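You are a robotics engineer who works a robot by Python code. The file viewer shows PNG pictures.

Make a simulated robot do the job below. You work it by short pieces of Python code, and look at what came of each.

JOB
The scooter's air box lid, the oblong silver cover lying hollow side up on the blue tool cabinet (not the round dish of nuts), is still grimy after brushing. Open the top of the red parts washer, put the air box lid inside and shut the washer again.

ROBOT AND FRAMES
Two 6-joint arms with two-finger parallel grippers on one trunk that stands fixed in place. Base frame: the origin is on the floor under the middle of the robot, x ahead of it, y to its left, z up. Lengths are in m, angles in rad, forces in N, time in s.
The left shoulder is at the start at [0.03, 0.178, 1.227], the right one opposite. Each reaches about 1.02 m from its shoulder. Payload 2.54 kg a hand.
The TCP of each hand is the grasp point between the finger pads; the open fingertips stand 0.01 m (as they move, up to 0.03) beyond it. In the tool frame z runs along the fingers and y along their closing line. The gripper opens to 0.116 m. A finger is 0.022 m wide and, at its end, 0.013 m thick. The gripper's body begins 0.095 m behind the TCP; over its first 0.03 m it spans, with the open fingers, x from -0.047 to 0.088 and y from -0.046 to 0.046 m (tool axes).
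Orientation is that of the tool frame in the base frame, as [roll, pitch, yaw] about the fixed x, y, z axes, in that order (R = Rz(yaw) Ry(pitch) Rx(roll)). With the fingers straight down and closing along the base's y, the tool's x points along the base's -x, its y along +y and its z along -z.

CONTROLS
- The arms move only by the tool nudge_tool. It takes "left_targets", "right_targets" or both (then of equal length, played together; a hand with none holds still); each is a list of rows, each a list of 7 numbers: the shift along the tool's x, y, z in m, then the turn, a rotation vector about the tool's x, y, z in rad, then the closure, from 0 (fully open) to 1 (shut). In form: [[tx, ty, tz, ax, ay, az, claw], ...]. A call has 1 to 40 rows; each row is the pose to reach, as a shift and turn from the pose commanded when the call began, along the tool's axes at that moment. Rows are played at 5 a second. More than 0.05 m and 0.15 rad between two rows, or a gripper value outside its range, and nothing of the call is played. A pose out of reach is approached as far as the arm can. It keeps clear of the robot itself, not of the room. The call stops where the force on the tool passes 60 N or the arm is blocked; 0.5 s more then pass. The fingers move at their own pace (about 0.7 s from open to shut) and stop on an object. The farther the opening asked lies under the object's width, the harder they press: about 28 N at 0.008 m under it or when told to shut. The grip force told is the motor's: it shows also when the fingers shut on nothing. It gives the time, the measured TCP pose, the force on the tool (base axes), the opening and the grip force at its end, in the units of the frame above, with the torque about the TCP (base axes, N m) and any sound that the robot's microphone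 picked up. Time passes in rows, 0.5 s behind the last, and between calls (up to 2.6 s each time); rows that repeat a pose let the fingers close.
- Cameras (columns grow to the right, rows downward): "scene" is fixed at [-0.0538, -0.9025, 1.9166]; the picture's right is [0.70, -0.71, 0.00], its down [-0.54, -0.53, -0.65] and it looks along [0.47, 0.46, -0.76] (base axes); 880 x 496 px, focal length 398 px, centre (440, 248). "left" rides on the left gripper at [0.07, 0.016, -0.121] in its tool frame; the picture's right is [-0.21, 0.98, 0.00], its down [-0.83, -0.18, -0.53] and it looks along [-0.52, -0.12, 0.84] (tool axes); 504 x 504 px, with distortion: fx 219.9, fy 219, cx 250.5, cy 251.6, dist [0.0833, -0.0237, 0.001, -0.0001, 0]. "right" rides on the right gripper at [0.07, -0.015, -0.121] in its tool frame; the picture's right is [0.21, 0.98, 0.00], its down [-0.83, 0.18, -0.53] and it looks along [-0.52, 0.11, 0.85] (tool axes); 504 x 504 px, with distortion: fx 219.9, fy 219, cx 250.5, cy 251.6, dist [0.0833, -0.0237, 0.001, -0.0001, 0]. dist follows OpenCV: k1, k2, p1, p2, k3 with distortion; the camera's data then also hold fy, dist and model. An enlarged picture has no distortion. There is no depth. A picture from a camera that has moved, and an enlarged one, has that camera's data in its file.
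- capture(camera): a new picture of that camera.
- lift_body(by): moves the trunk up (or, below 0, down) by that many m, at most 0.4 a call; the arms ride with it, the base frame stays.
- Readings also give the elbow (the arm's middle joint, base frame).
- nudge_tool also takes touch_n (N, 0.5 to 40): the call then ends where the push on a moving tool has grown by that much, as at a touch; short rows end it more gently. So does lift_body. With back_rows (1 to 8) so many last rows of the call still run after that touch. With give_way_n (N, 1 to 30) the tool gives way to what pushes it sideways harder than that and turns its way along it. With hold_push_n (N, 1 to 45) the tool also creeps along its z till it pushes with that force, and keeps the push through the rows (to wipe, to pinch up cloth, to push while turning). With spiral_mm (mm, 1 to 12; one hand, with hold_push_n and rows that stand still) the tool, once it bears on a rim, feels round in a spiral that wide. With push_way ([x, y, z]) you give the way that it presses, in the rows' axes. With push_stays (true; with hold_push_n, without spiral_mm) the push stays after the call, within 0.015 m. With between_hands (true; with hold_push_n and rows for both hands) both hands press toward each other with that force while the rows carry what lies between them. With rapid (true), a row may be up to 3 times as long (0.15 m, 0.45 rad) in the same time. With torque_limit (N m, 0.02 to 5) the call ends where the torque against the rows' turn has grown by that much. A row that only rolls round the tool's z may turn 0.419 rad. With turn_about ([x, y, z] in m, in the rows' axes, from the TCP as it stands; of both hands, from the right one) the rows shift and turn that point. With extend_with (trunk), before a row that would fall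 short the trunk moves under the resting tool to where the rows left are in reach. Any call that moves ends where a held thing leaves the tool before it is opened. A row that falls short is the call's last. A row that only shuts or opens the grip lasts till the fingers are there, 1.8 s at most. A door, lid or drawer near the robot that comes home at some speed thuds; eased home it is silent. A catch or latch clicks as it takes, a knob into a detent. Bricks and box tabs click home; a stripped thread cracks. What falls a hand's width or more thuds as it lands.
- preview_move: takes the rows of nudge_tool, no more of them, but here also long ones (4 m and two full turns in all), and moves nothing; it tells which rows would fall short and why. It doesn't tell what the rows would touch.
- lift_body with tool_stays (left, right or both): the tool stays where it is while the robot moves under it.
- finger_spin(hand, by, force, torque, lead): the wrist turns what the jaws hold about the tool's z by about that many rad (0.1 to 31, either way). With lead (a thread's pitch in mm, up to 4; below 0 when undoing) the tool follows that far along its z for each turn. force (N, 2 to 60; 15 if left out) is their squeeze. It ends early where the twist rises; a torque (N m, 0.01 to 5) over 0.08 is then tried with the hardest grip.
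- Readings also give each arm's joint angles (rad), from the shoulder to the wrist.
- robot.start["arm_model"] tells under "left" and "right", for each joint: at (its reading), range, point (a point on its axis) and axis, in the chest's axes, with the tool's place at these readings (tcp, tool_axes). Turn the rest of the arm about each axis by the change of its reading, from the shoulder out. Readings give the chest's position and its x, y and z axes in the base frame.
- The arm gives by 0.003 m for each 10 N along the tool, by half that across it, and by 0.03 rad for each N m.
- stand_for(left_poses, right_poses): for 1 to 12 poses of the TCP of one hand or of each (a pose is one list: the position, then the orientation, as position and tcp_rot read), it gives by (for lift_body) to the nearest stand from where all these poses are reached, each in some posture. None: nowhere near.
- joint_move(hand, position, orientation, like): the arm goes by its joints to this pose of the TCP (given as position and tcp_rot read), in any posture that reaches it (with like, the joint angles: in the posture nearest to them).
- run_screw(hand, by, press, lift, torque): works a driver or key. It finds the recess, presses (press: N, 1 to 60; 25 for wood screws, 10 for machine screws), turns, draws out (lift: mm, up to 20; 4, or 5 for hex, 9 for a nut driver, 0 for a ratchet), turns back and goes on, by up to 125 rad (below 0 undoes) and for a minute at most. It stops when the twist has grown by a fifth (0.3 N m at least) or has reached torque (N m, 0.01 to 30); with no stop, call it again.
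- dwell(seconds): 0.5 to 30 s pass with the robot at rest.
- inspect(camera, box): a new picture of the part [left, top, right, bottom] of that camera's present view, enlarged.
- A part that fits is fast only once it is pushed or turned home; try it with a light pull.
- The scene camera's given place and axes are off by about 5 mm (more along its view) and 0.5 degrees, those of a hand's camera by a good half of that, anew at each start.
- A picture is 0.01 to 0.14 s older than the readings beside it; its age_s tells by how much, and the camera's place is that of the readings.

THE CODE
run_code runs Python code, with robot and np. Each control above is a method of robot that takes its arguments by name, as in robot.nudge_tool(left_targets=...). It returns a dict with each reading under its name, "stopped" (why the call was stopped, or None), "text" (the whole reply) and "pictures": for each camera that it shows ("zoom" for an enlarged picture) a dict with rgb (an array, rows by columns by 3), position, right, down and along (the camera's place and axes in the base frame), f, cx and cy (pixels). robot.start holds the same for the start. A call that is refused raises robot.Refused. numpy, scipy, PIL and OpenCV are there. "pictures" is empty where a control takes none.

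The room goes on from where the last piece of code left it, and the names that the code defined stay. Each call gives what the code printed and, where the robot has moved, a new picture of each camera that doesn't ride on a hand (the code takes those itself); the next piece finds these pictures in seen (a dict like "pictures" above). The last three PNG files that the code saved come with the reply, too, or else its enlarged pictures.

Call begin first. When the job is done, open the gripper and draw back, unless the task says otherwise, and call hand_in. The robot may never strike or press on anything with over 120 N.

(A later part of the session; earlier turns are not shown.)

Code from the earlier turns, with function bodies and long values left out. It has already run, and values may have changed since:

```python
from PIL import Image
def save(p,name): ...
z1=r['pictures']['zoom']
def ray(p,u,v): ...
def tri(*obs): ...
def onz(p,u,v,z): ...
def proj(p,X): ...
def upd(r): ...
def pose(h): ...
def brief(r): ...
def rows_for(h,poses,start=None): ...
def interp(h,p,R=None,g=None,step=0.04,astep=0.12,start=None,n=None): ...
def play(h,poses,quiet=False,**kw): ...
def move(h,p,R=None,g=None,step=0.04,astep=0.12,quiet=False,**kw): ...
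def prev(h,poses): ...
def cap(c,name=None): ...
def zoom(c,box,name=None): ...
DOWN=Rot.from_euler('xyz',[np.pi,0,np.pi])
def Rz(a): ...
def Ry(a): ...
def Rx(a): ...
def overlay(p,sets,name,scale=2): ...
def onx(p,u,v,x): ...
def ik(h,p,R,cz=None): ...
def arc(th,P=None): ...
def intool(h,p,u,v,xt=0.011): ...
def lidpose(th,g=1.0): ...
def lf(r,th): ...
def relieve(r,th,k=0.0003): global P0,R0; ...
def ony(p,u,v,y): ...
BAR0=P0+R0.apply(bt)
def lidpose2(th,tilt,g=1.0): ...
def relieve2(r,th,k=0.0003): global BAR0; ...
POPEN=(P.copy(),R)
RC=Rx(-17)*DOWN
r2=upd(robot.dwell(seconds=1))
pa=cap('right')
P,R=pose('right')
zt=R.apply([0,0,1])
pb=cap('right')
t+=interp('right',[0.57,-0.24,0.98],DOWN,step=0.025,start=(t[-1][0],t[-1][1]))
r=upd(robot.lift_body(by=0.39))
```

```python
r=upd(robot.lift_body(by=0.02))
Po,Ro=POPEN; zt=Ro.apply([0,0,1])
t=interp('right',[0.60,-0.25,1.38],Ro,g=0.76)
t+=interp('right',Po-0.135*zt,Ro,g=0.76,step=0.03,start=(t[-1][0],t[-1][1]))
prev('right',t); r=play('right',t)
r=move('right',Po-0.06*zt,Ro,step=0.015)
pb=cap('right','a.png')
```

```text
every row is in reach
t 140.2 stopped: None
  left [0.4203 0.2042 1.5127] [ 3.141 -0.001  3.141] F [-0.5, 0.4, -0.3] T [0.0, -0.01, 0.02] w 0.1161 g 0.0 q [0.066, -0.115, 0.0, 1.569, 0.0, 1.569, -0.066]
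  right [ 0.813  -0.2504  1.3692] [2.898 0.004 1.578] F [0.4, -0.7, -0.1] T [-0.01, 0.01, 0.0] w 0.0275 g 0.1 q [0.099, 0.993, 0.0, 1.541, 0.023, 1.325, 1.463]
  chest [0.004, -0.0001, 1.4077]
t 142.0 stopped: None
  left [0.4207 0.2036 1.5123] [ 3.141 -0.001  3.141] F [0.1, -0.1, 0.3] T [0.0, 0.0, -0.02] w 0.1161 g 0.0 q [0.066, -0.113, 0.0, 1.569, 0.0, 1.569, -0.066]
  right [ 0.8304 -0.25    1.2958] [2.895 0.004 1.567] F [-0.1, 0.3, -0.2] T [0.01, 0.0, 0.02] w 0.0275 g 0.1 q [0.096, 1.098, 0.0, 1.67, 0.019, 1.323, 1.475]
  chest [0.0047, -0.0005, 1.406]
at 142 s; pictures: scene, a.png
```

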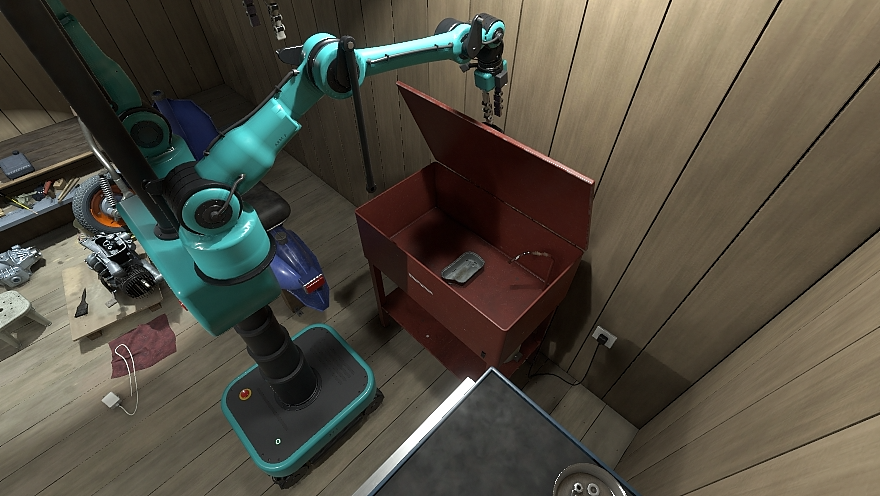

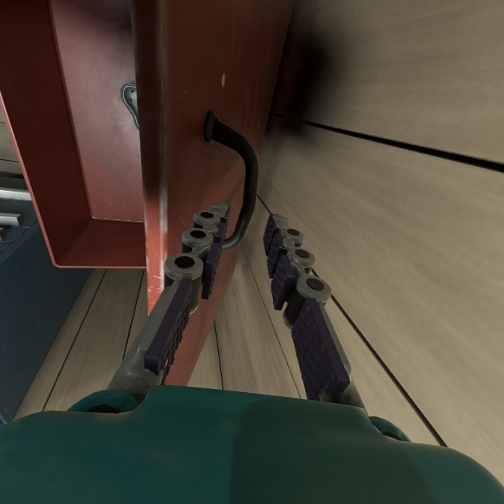

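```python
r=move('right',Po-0.002*zt,Ro,step=0.01,touch_n=4)
pa=cap('right')
if r['stopped'] is None:
    P,R=pose('right')
    r=play('right',[(P,R,0.85),(P,R,1.0),(P,R,1.0),(P,R,1.0),(P,R,1.0)])
pb=cap('right')
Image.fromarray(np.hstack([pa['rgb'],pb['rgb']]).astype(np.uint8)).save('a.png')
```

```text
t 145.0 stopped: None
  left [0.4208 0.2036 1.5123] [ 3.141 -0.001  3.141] F [0.8, 1.3, 0.2] T [0.04, 0.02, -0.02] w 0.1161 g 0.1 q [0.066, -0.113, 0.0, 1.569, 0.0, 1.569, -0.066]
  right [ 0.8458 -0.2506  1.2377] [2.898 0.004 1.575] F [0.3, -0.1, 0.3] T [-0.01, 0.01, 0.0] w 0.0275 g 0.0 q [0.096, 1.222, 0.0, 1.726, 0.023, 1.325, 1.466]
  chest [0.0048, -0.0005, 1.406]
t 146.5 stopped: None
  left [0.4208 0.2037 1.5123] [ 3.141 -0.001  3.141] F [-0.8, -0.3, 0.2] T [0.0, 0.01, -0.01] w 0.1161 g 0.0 q [0.066, -0.113, 0.0, 1.569, 0.0, 1.569, -0.066]
  right [ 0.846  -0.2509  1.2376] [ 2.9   -0.001  1.569] F [-1.4, 1.0, -0.4] T [0.04, 0.0, -0.23] w 0.0104 g 28.0 q [0.096, 1.227, 0.0, 1.719, 0.023, 1.326, 1.473]
  chest [0.0048, -0.0005, 1.4059]
at 147 s; pictures: scene, a.png
```

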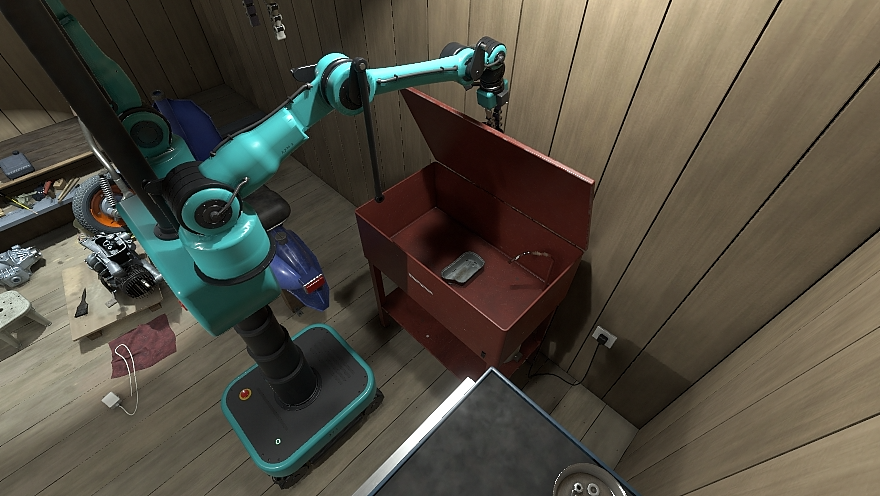

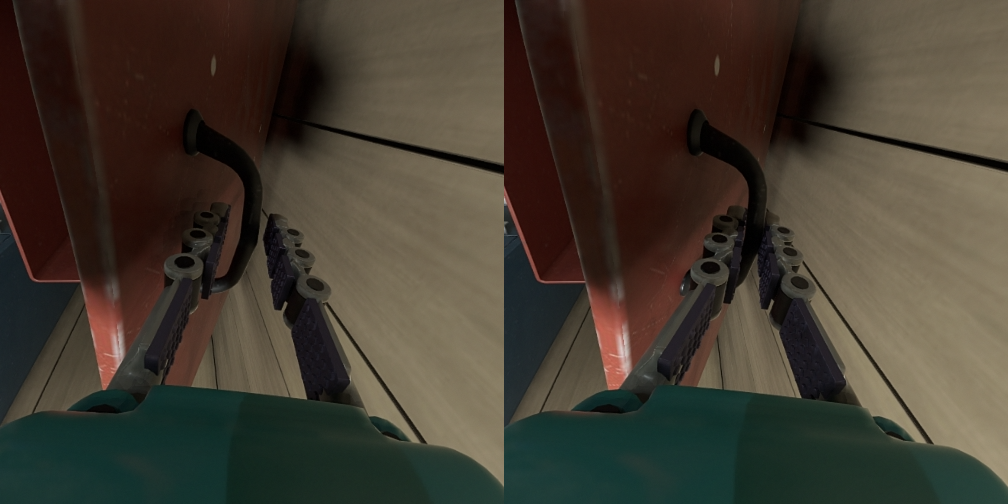

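```python
relieve2(r,66); print(BAR0)
def seg(th0,th1,ti0,ti1,n,**kw):
    t=[lidpose2(a,b) for a,b in zip(np.linspace(th0,th1,n+1)[1:],np.linspace(ti0,ti1,n+1)[1:])]; t+=[t[-1]]*3
    r=play('right',t,**kw); lf(r,th1); return r
ok=lambda r: r['stopped'] is None and np.linalg.norm(r.get('right_mean force',r['right_ft_force']))<10
r=seg(66,59,-14,-6,7)
if ok(r): relieve2(r,59); r=seg(59,50,-6,1,8)
if ok(r): relieve2(r,50); r=seg(50,40,1,2,8)
print(BAR0)
pb=cap('right','a.png')
```

```text
[ 0.5727 -0.2508  0.9072]
t 148.8 stopped: None
  left [0.421  0.2037 1.5122] [ 3.141 -0.001  3.141] F [0.0, -0.2, 0.4] T [0.02, 0.0, 0.02] w 0.1161 g 0.0 q [0.066, -0.113, 0.0, 1.569, 0.0, 1.569, -0.066]
  right [ 0.8026 -0.2518  1.2212] [ 3.031 -0.005  1.574] F [2.7, 1.9, 0.3] T [0.28, -0.21, -0.28] w 0.0101 g 27.4 q [0.099, 1.175, 0.0, 1.81, 0.014, 1.459, 1.47]
  chest [0.005, -0.0004, 1.4059]
th 59 force in lid axes (radial->hinge, y, normal) [-0.026   1.19    2.2089]
t 151.1 stopped: None
  left [0.4212 0.204  1.5122] [ 3.141 -0.001  3.141] F [0.4, 0.1, 0.2] T [0.0, 0.02, -0.02] w 0.1161 g 0.0 q [0.066, -0.115, 0.0, 1.569, 0.0, 1.569, -0.066]
  right [ 0.7488 -0.2516  1.1915] [-3.124  0.006  1.573] F [2.4, 2.0, 0.2] T [-0.02, -0.02, -0.02] w 0.0111 g 27.3 q [0.099, 1.121, 0.0, 1.953, -0.009, 1.585, 1.47]
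  chest [0.0049, -0.0009, 1.4071]
th 50 force in lid axes (radial->hinge, y, normal) [1.1978 1.95   1.3186]
t 153.4 stopped: None
  left [0.4212 0.2037 1.5122] [ 3.141 -0.001  3.141] F [0.1, -1.6, -0.4] T [0.0, 0.0, 0.0] w 0.1161 g 0.1 q [0.066, -0.113, 0.0, 1.569, 0.0, 1.569, -0.066]
  right [ 0.6946 -0.2512  1.1488] [-3.107  0.004  1.571] F [2.3, 0.1, 0.5] T [0.03, -0.07, -0.02] w 0.0117 g 26.2 q [0.106, 1.044, 0.0, 2.185, -0.007, 1.602, 1.463]
  chest [0.0045, -0.0012, 1.4071]
th 40 force in lid axes (radial->hinge, y, normal) [1.4406 0.88   1.4568]
[ 0.5737 -0.2511  0.9066]
at 153 s; pictures: scene, a.png
```

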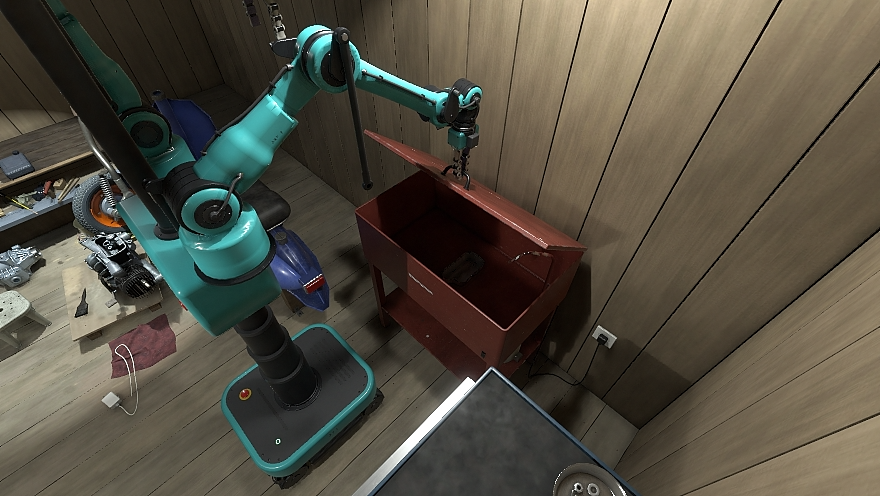

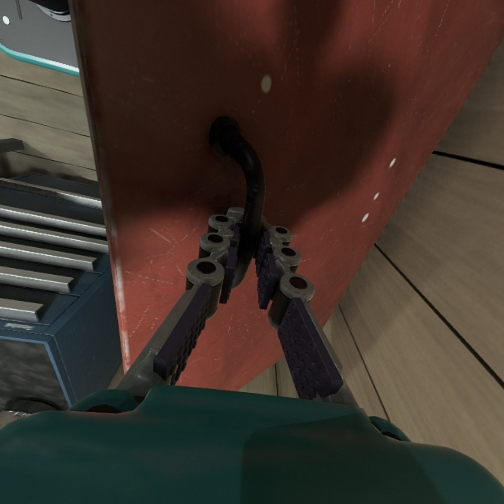

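```python
relieve2(r,40); r=seg(40,30,2,-8,7)
if ok(r):
    r=upd(robot.lift_body(by=-0.31,tool_stays='right')); brief(r)
if ok(r): relieve2(r,30); r=seg(30,16,-8,-22,10)
if ok(r): relieve2(r,16); r=seg(16,4,-22,-35,10)
print(BAR0)
pb=cap('right','a.png')
```

```text
t 155.5 stopped: None
  left [0.4211 0.2032 1.5123] [ 3.141 -0.001  3.141] F [-0.4, -0.9, -0.4] T [0.01, 0.01, -0.03] w 0.1161 g 0.1 q [0.066, -0.112, 0.0, 1.571, 0.0, 1.569, -0.066]
  right [ 0.6493 -0.2508  1.1001] [3.007 0.    1.57 ] F [1.7, -1.3, 0.7] T [-0.01, -0.06, 0.0] w 0.0117 g 26.2 q [0.124, 0.97, 0.0, 2.505, 0.014, 1.435, 1.447]
  chest [0.0044, -0.0005, 1.4071]
th 30 force in lid axes (radial->hinge, y, normal) [ 0.4377 -2.29    0.322 ]
t 161.0 stopped: None
  left [0.4203 0.2038 1.2033] [ 3.141 -0.001  3.141] F [0.2, 0.5, -0.6] T [0.02, -0.06, 0.04] w 0.1161 g 0.1 q [0.066, -0.11, 0.0, 1.578, -0.002, 1.569, -0.066]
  right [ 0.6493 -0.2508  1.1001] [3.011 0.002 1.572] F [1.4, -3.9, 0.1] T [0.01, -0.07, -0.05] w 0.0117 g 26.5 q [0.122, 0.492, 0.0, 1.778, 0.016, 1.436, 1.447]
  chest [0.0018, -0.0008, 1.0992]
t 163.6 stopped: None
  left [0.4199 0.2041 1.2031] [ 3.141 -0.001  3.141] F [-0.5, 0.1, -0.4] T [-0.02, 0.01, 0.02] w 0.1161 g 0.0 q [0.066, -0.108, 0.0, 1.58, -0.002, 1.571, -0.066]
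  right [ 0.5984 -0.2515  1.0172] [ 2.753 -0.002  1.57 ] F [-2.0, 0.7, 0.2] T [-0.05, -0.04, -0.04] w 0.0117 g 26.1 q [0.154, 0.326, 0.0, 2.192, 0.065, 1.185, 1.405]
  chest [0.0016, -0.0002, 1.1007]
th 16 force in lid axes (radial->hinge, y, normal) [-1.6769  1.62   -0.2832]
t 166.3 stopped: None
  left [0.42   0.2036 1.203 ] [ 3.141 -0.001  3.141] F [-0.3, 0.8, 0.2] T [0.0, 0.0, 0.04] w 0.1161 g 0.0 q [0.066, -0.108, 0.0, 1.58, -0.002, 1.571, -0.066]
  right [ 0.5741 -0.2513  0.9391] [ 2.531 -0.004  1.569] F [0.4, -2.2, -0.1] T [0.02, 0.01, 0.01] w 0.0117 g 26.6 q [0.18, 0.417, 0.0, 2.618, 0.127, 0.97, 1.351]
  chest [0.0018, -0.0006, 1.1007]
th 4 force in lid axes (radial->hinge, y, normal) [-0.2332 -0.81    0.3245]
[ 0.5717 -0.251   0.9067]
at 166 s; pictures: scene, a.png
```

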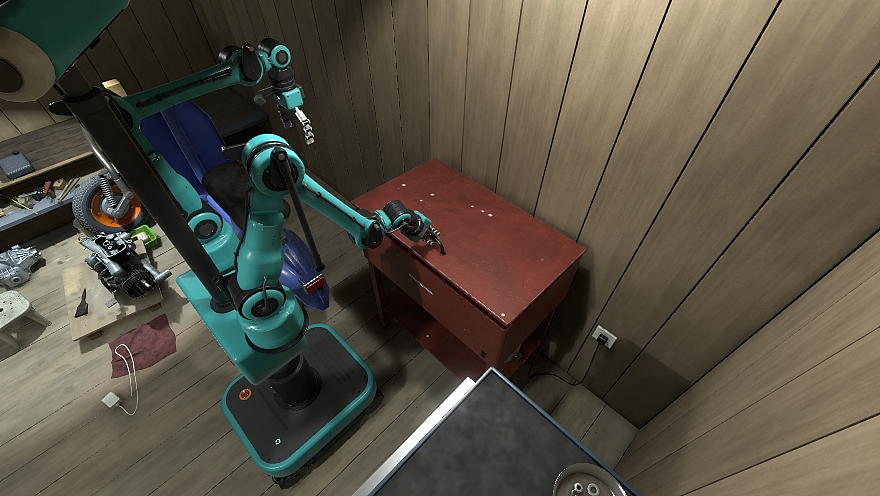

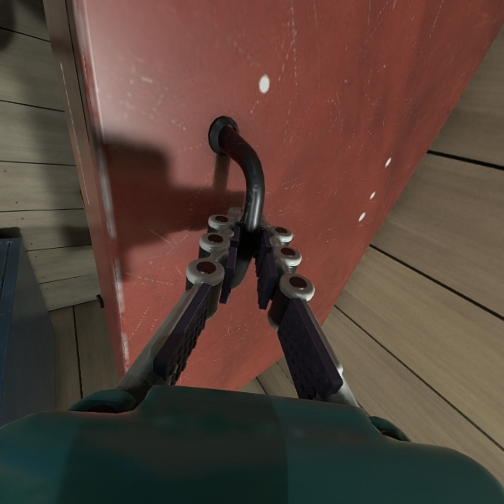

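```python
relieve2(r,4)
t=[lidpose2(a,a-39) for a in np.linspace(3.7,-0.8,16)]
r=play('right',t,touch_n=6)
r=upd(robot.dwell(seconds=1)); print(r.get('right_mean force'), r['right_position']); print([l for l in r['text'].split('\n') if 'sound' in l or 'heard' in l])
pb=cap('right','a.png')
z15=zoom('scene',[330,140,610,400],'b.png')
```

```text
t 170.1 stopped: stopped in row 16 (right hand): the force on the tool changed by as much as was asked; the commanded pose now lies on the row's line, as far along as the tool got
  left [0.4199 0.2039 1.203 ] [ 3.141 -0.001  3.141] F [0.9, 0.1, 0.1] T [0.02, 0.01, -0.02] w 0.1161 g 0.0 q [0.066, -0.106, 0.0, 1.581, -0.002, 1.571, -0.066]
  right [ 0.5682 -0.251   0.9113] [2.457 0.    1.571] F [-1.9, 1.7, 2.3] T [-0.05, 0.01, 0.08] w 0.0117 g 26.5 q [0.19, 0.515, 0.0, 2.786, 0.154, 0.899, 1.33]
  chest [0.0014, -0.0003, 1.1006]
[-2.41, 0.82, 1.63] [0.5682, -0.251, 0.9113]
[]
at 171 s; pictures: scene, a.png, b.png
```

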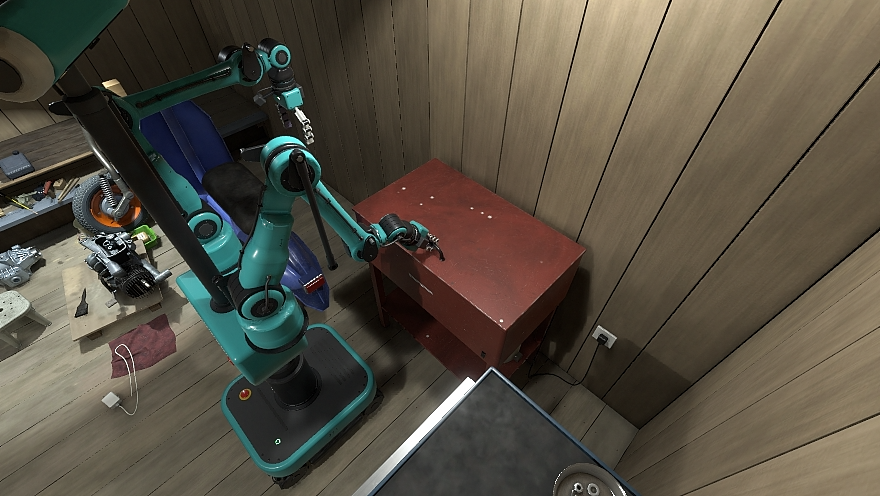

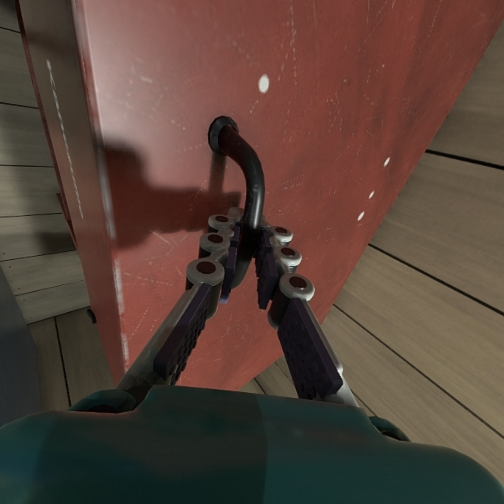

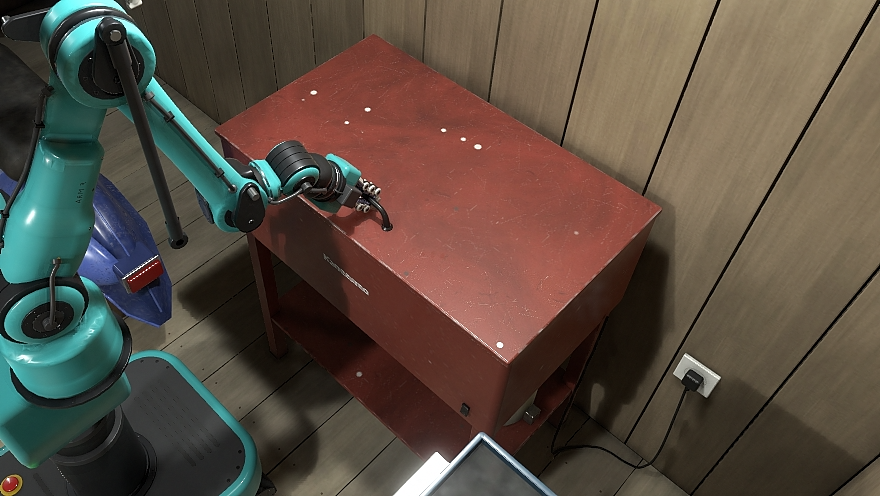

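```python
P,R=pose('right'); zt=R.apply([0,0,1])
r=play('right',[(P,R,0.86),(P,R,0.8),(P-0.002*zt,R,0.76),(P-0.002*zt,R,0.76),(P-0.002*zt,R,0.76)])
r=move('right',P-0.07*zt,R,step=0.01,touch_n=5)
if r['stopped'] is None:
    t=interp('right',[0.46,-0.28,1.10],R)
    t+=interp('right',[0.33,-0.42,1.22],DOWN,g=0.0,start=(t[-1][0],t[-1][1]))
    prev('right',t); r=play('right',t)
    r=upd(robot.lift_body(by=0.125)); brief(r)
z16=zoom('scene',[330,140,610,400],'b.png')
a=np.asarray(z1['rgb']).astype(float); b=np.asarray(z16['rgb']).astype(float)
Image.fromarray(np.clip(np.abs(a-b)*4,0,255).astype(np.uint8)).save('c.png')
```

```text
t 172.7 stopped: None
  left [0.4199 0.2038 1.203 ] [ 3.141 -0.001  3.141] F [-0.5, 0.3, -0.5] T [0.0, 0.0, 0.0] w 0.1161 g 0.0 q [0.066, -0.108, 0.0, 1.58, -0.002, 1.571, -0.066]
  right [ 0.5678 -0.2519  0.912 ] [2.45  0.004 1.573] F [1.6, -0.6, -0.1] T [-0.01, -0.01, 0.02] w 0.0278 g 0.0 q [0.187, 0.511, 0.0, 2.791, 0.148, 0.89, 1.33]
  chest [0.0018, -0.0004, 1.1007]
t 176.2 stopped: None
  left [0.4201 0.2039 1.2029] [ 3.141 -0.001  3.141] F [-0.2, -0.3, 0.8] T [0.02, 0.03, -0.02] w 0.1161 g 0.0 q [0.066, -0.106, 0.0, 1.581, -0.002, 1.571, -0.066]
  right [ 0.5231 -0.2487  0.9661] [ 2.458 -0.004  1.569] F [0.4, 0.1, -1.2] T [0.0, 0.02, 0.0] w 0.0278 g 0.0 q [0.208, 0.248, 0.0, 2.641, 0.169, 0.902, 1.306]
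  chest [0.0016, -0.0004, 1.1007]
every row is in reach
t 181.0 stopped: None
  left [0.4204 0.204  1.2034] [ 3.141 -0.001  3.141] F [-0.2, 0.1, -0.9] T [0.01, 0.0, -0.02] w 0.1161 g 0.1 q [0.066, -0.106, 0.0, 1.581, -0.002, 1.571, -0.066]
  right [ 0.3301 -0.4213  1.2193] [-3.14   0.002  3.141] F [-0.7, -0.5, -0.4] T [-0.01, -0.01, 0.02] w 0.1161 g 0.1 q [0.684, -0.122, 0.0, 1.525, 0.0, 1.567, -0.682]
  chest [0.0011, -0.0007, 1.1007]
t 183.1 stopped: None
  left [0.421  0.2031 1.3262] [ 3.141 -0.001  3.141] F [-0.1, -0.4, -1.6] T [0.0, 0.0, -0.04] w 0.1161 g 0.1 q [0.066, -0.105, 0.0, 1.585, -0.002, 1.571, -0.066]
  right [ 0.3298 -0.4207  1.3431] [-3.14   0.002  3.141] F [-0.1, 0.3, 0.0] T [-0.01, -0.02, -0.04] w 0.1161 g 0.0 q [0.684, -0.124, 0.0, 1.529, 0.0, 1.567, -0.682]
  chest [0.0015, -0.002, 1.2256]
at 183 s; pictures: scene, b.png, c.png
```

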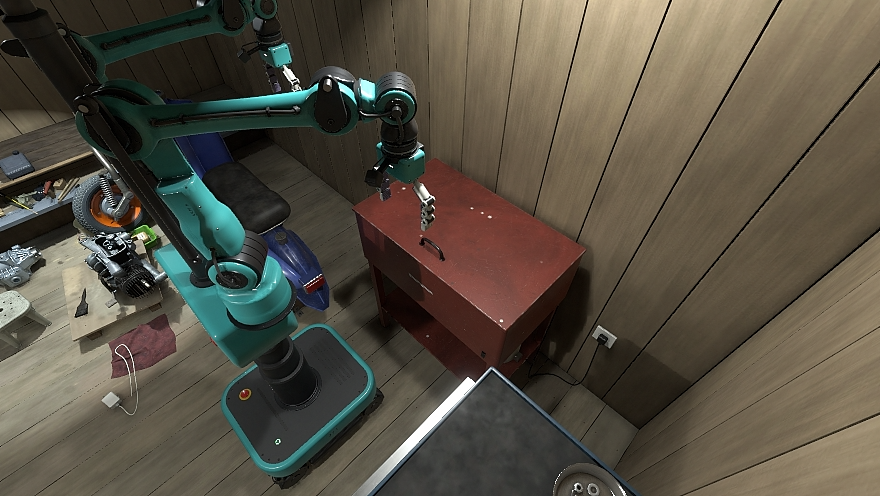

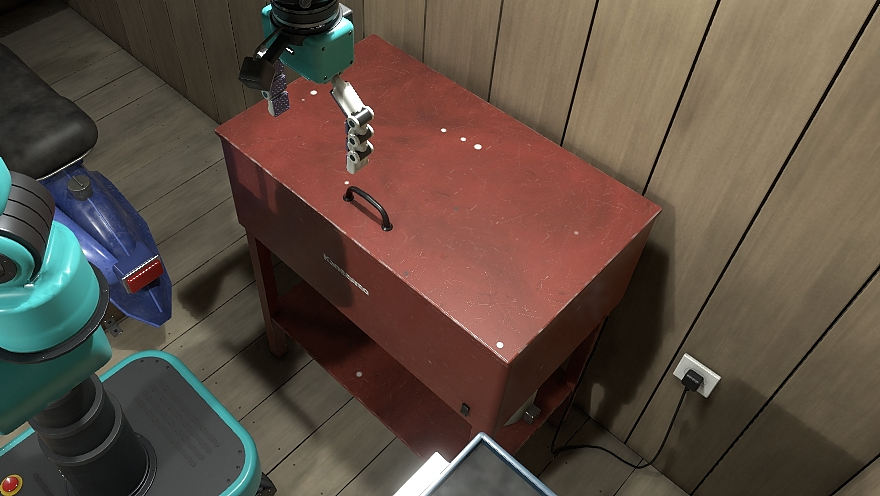

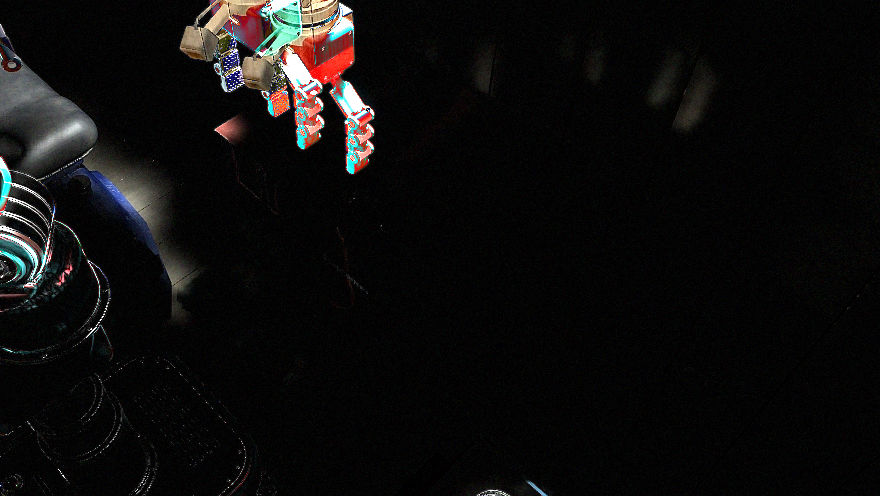

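Request:
hand_in()

```text
Handed in.
```

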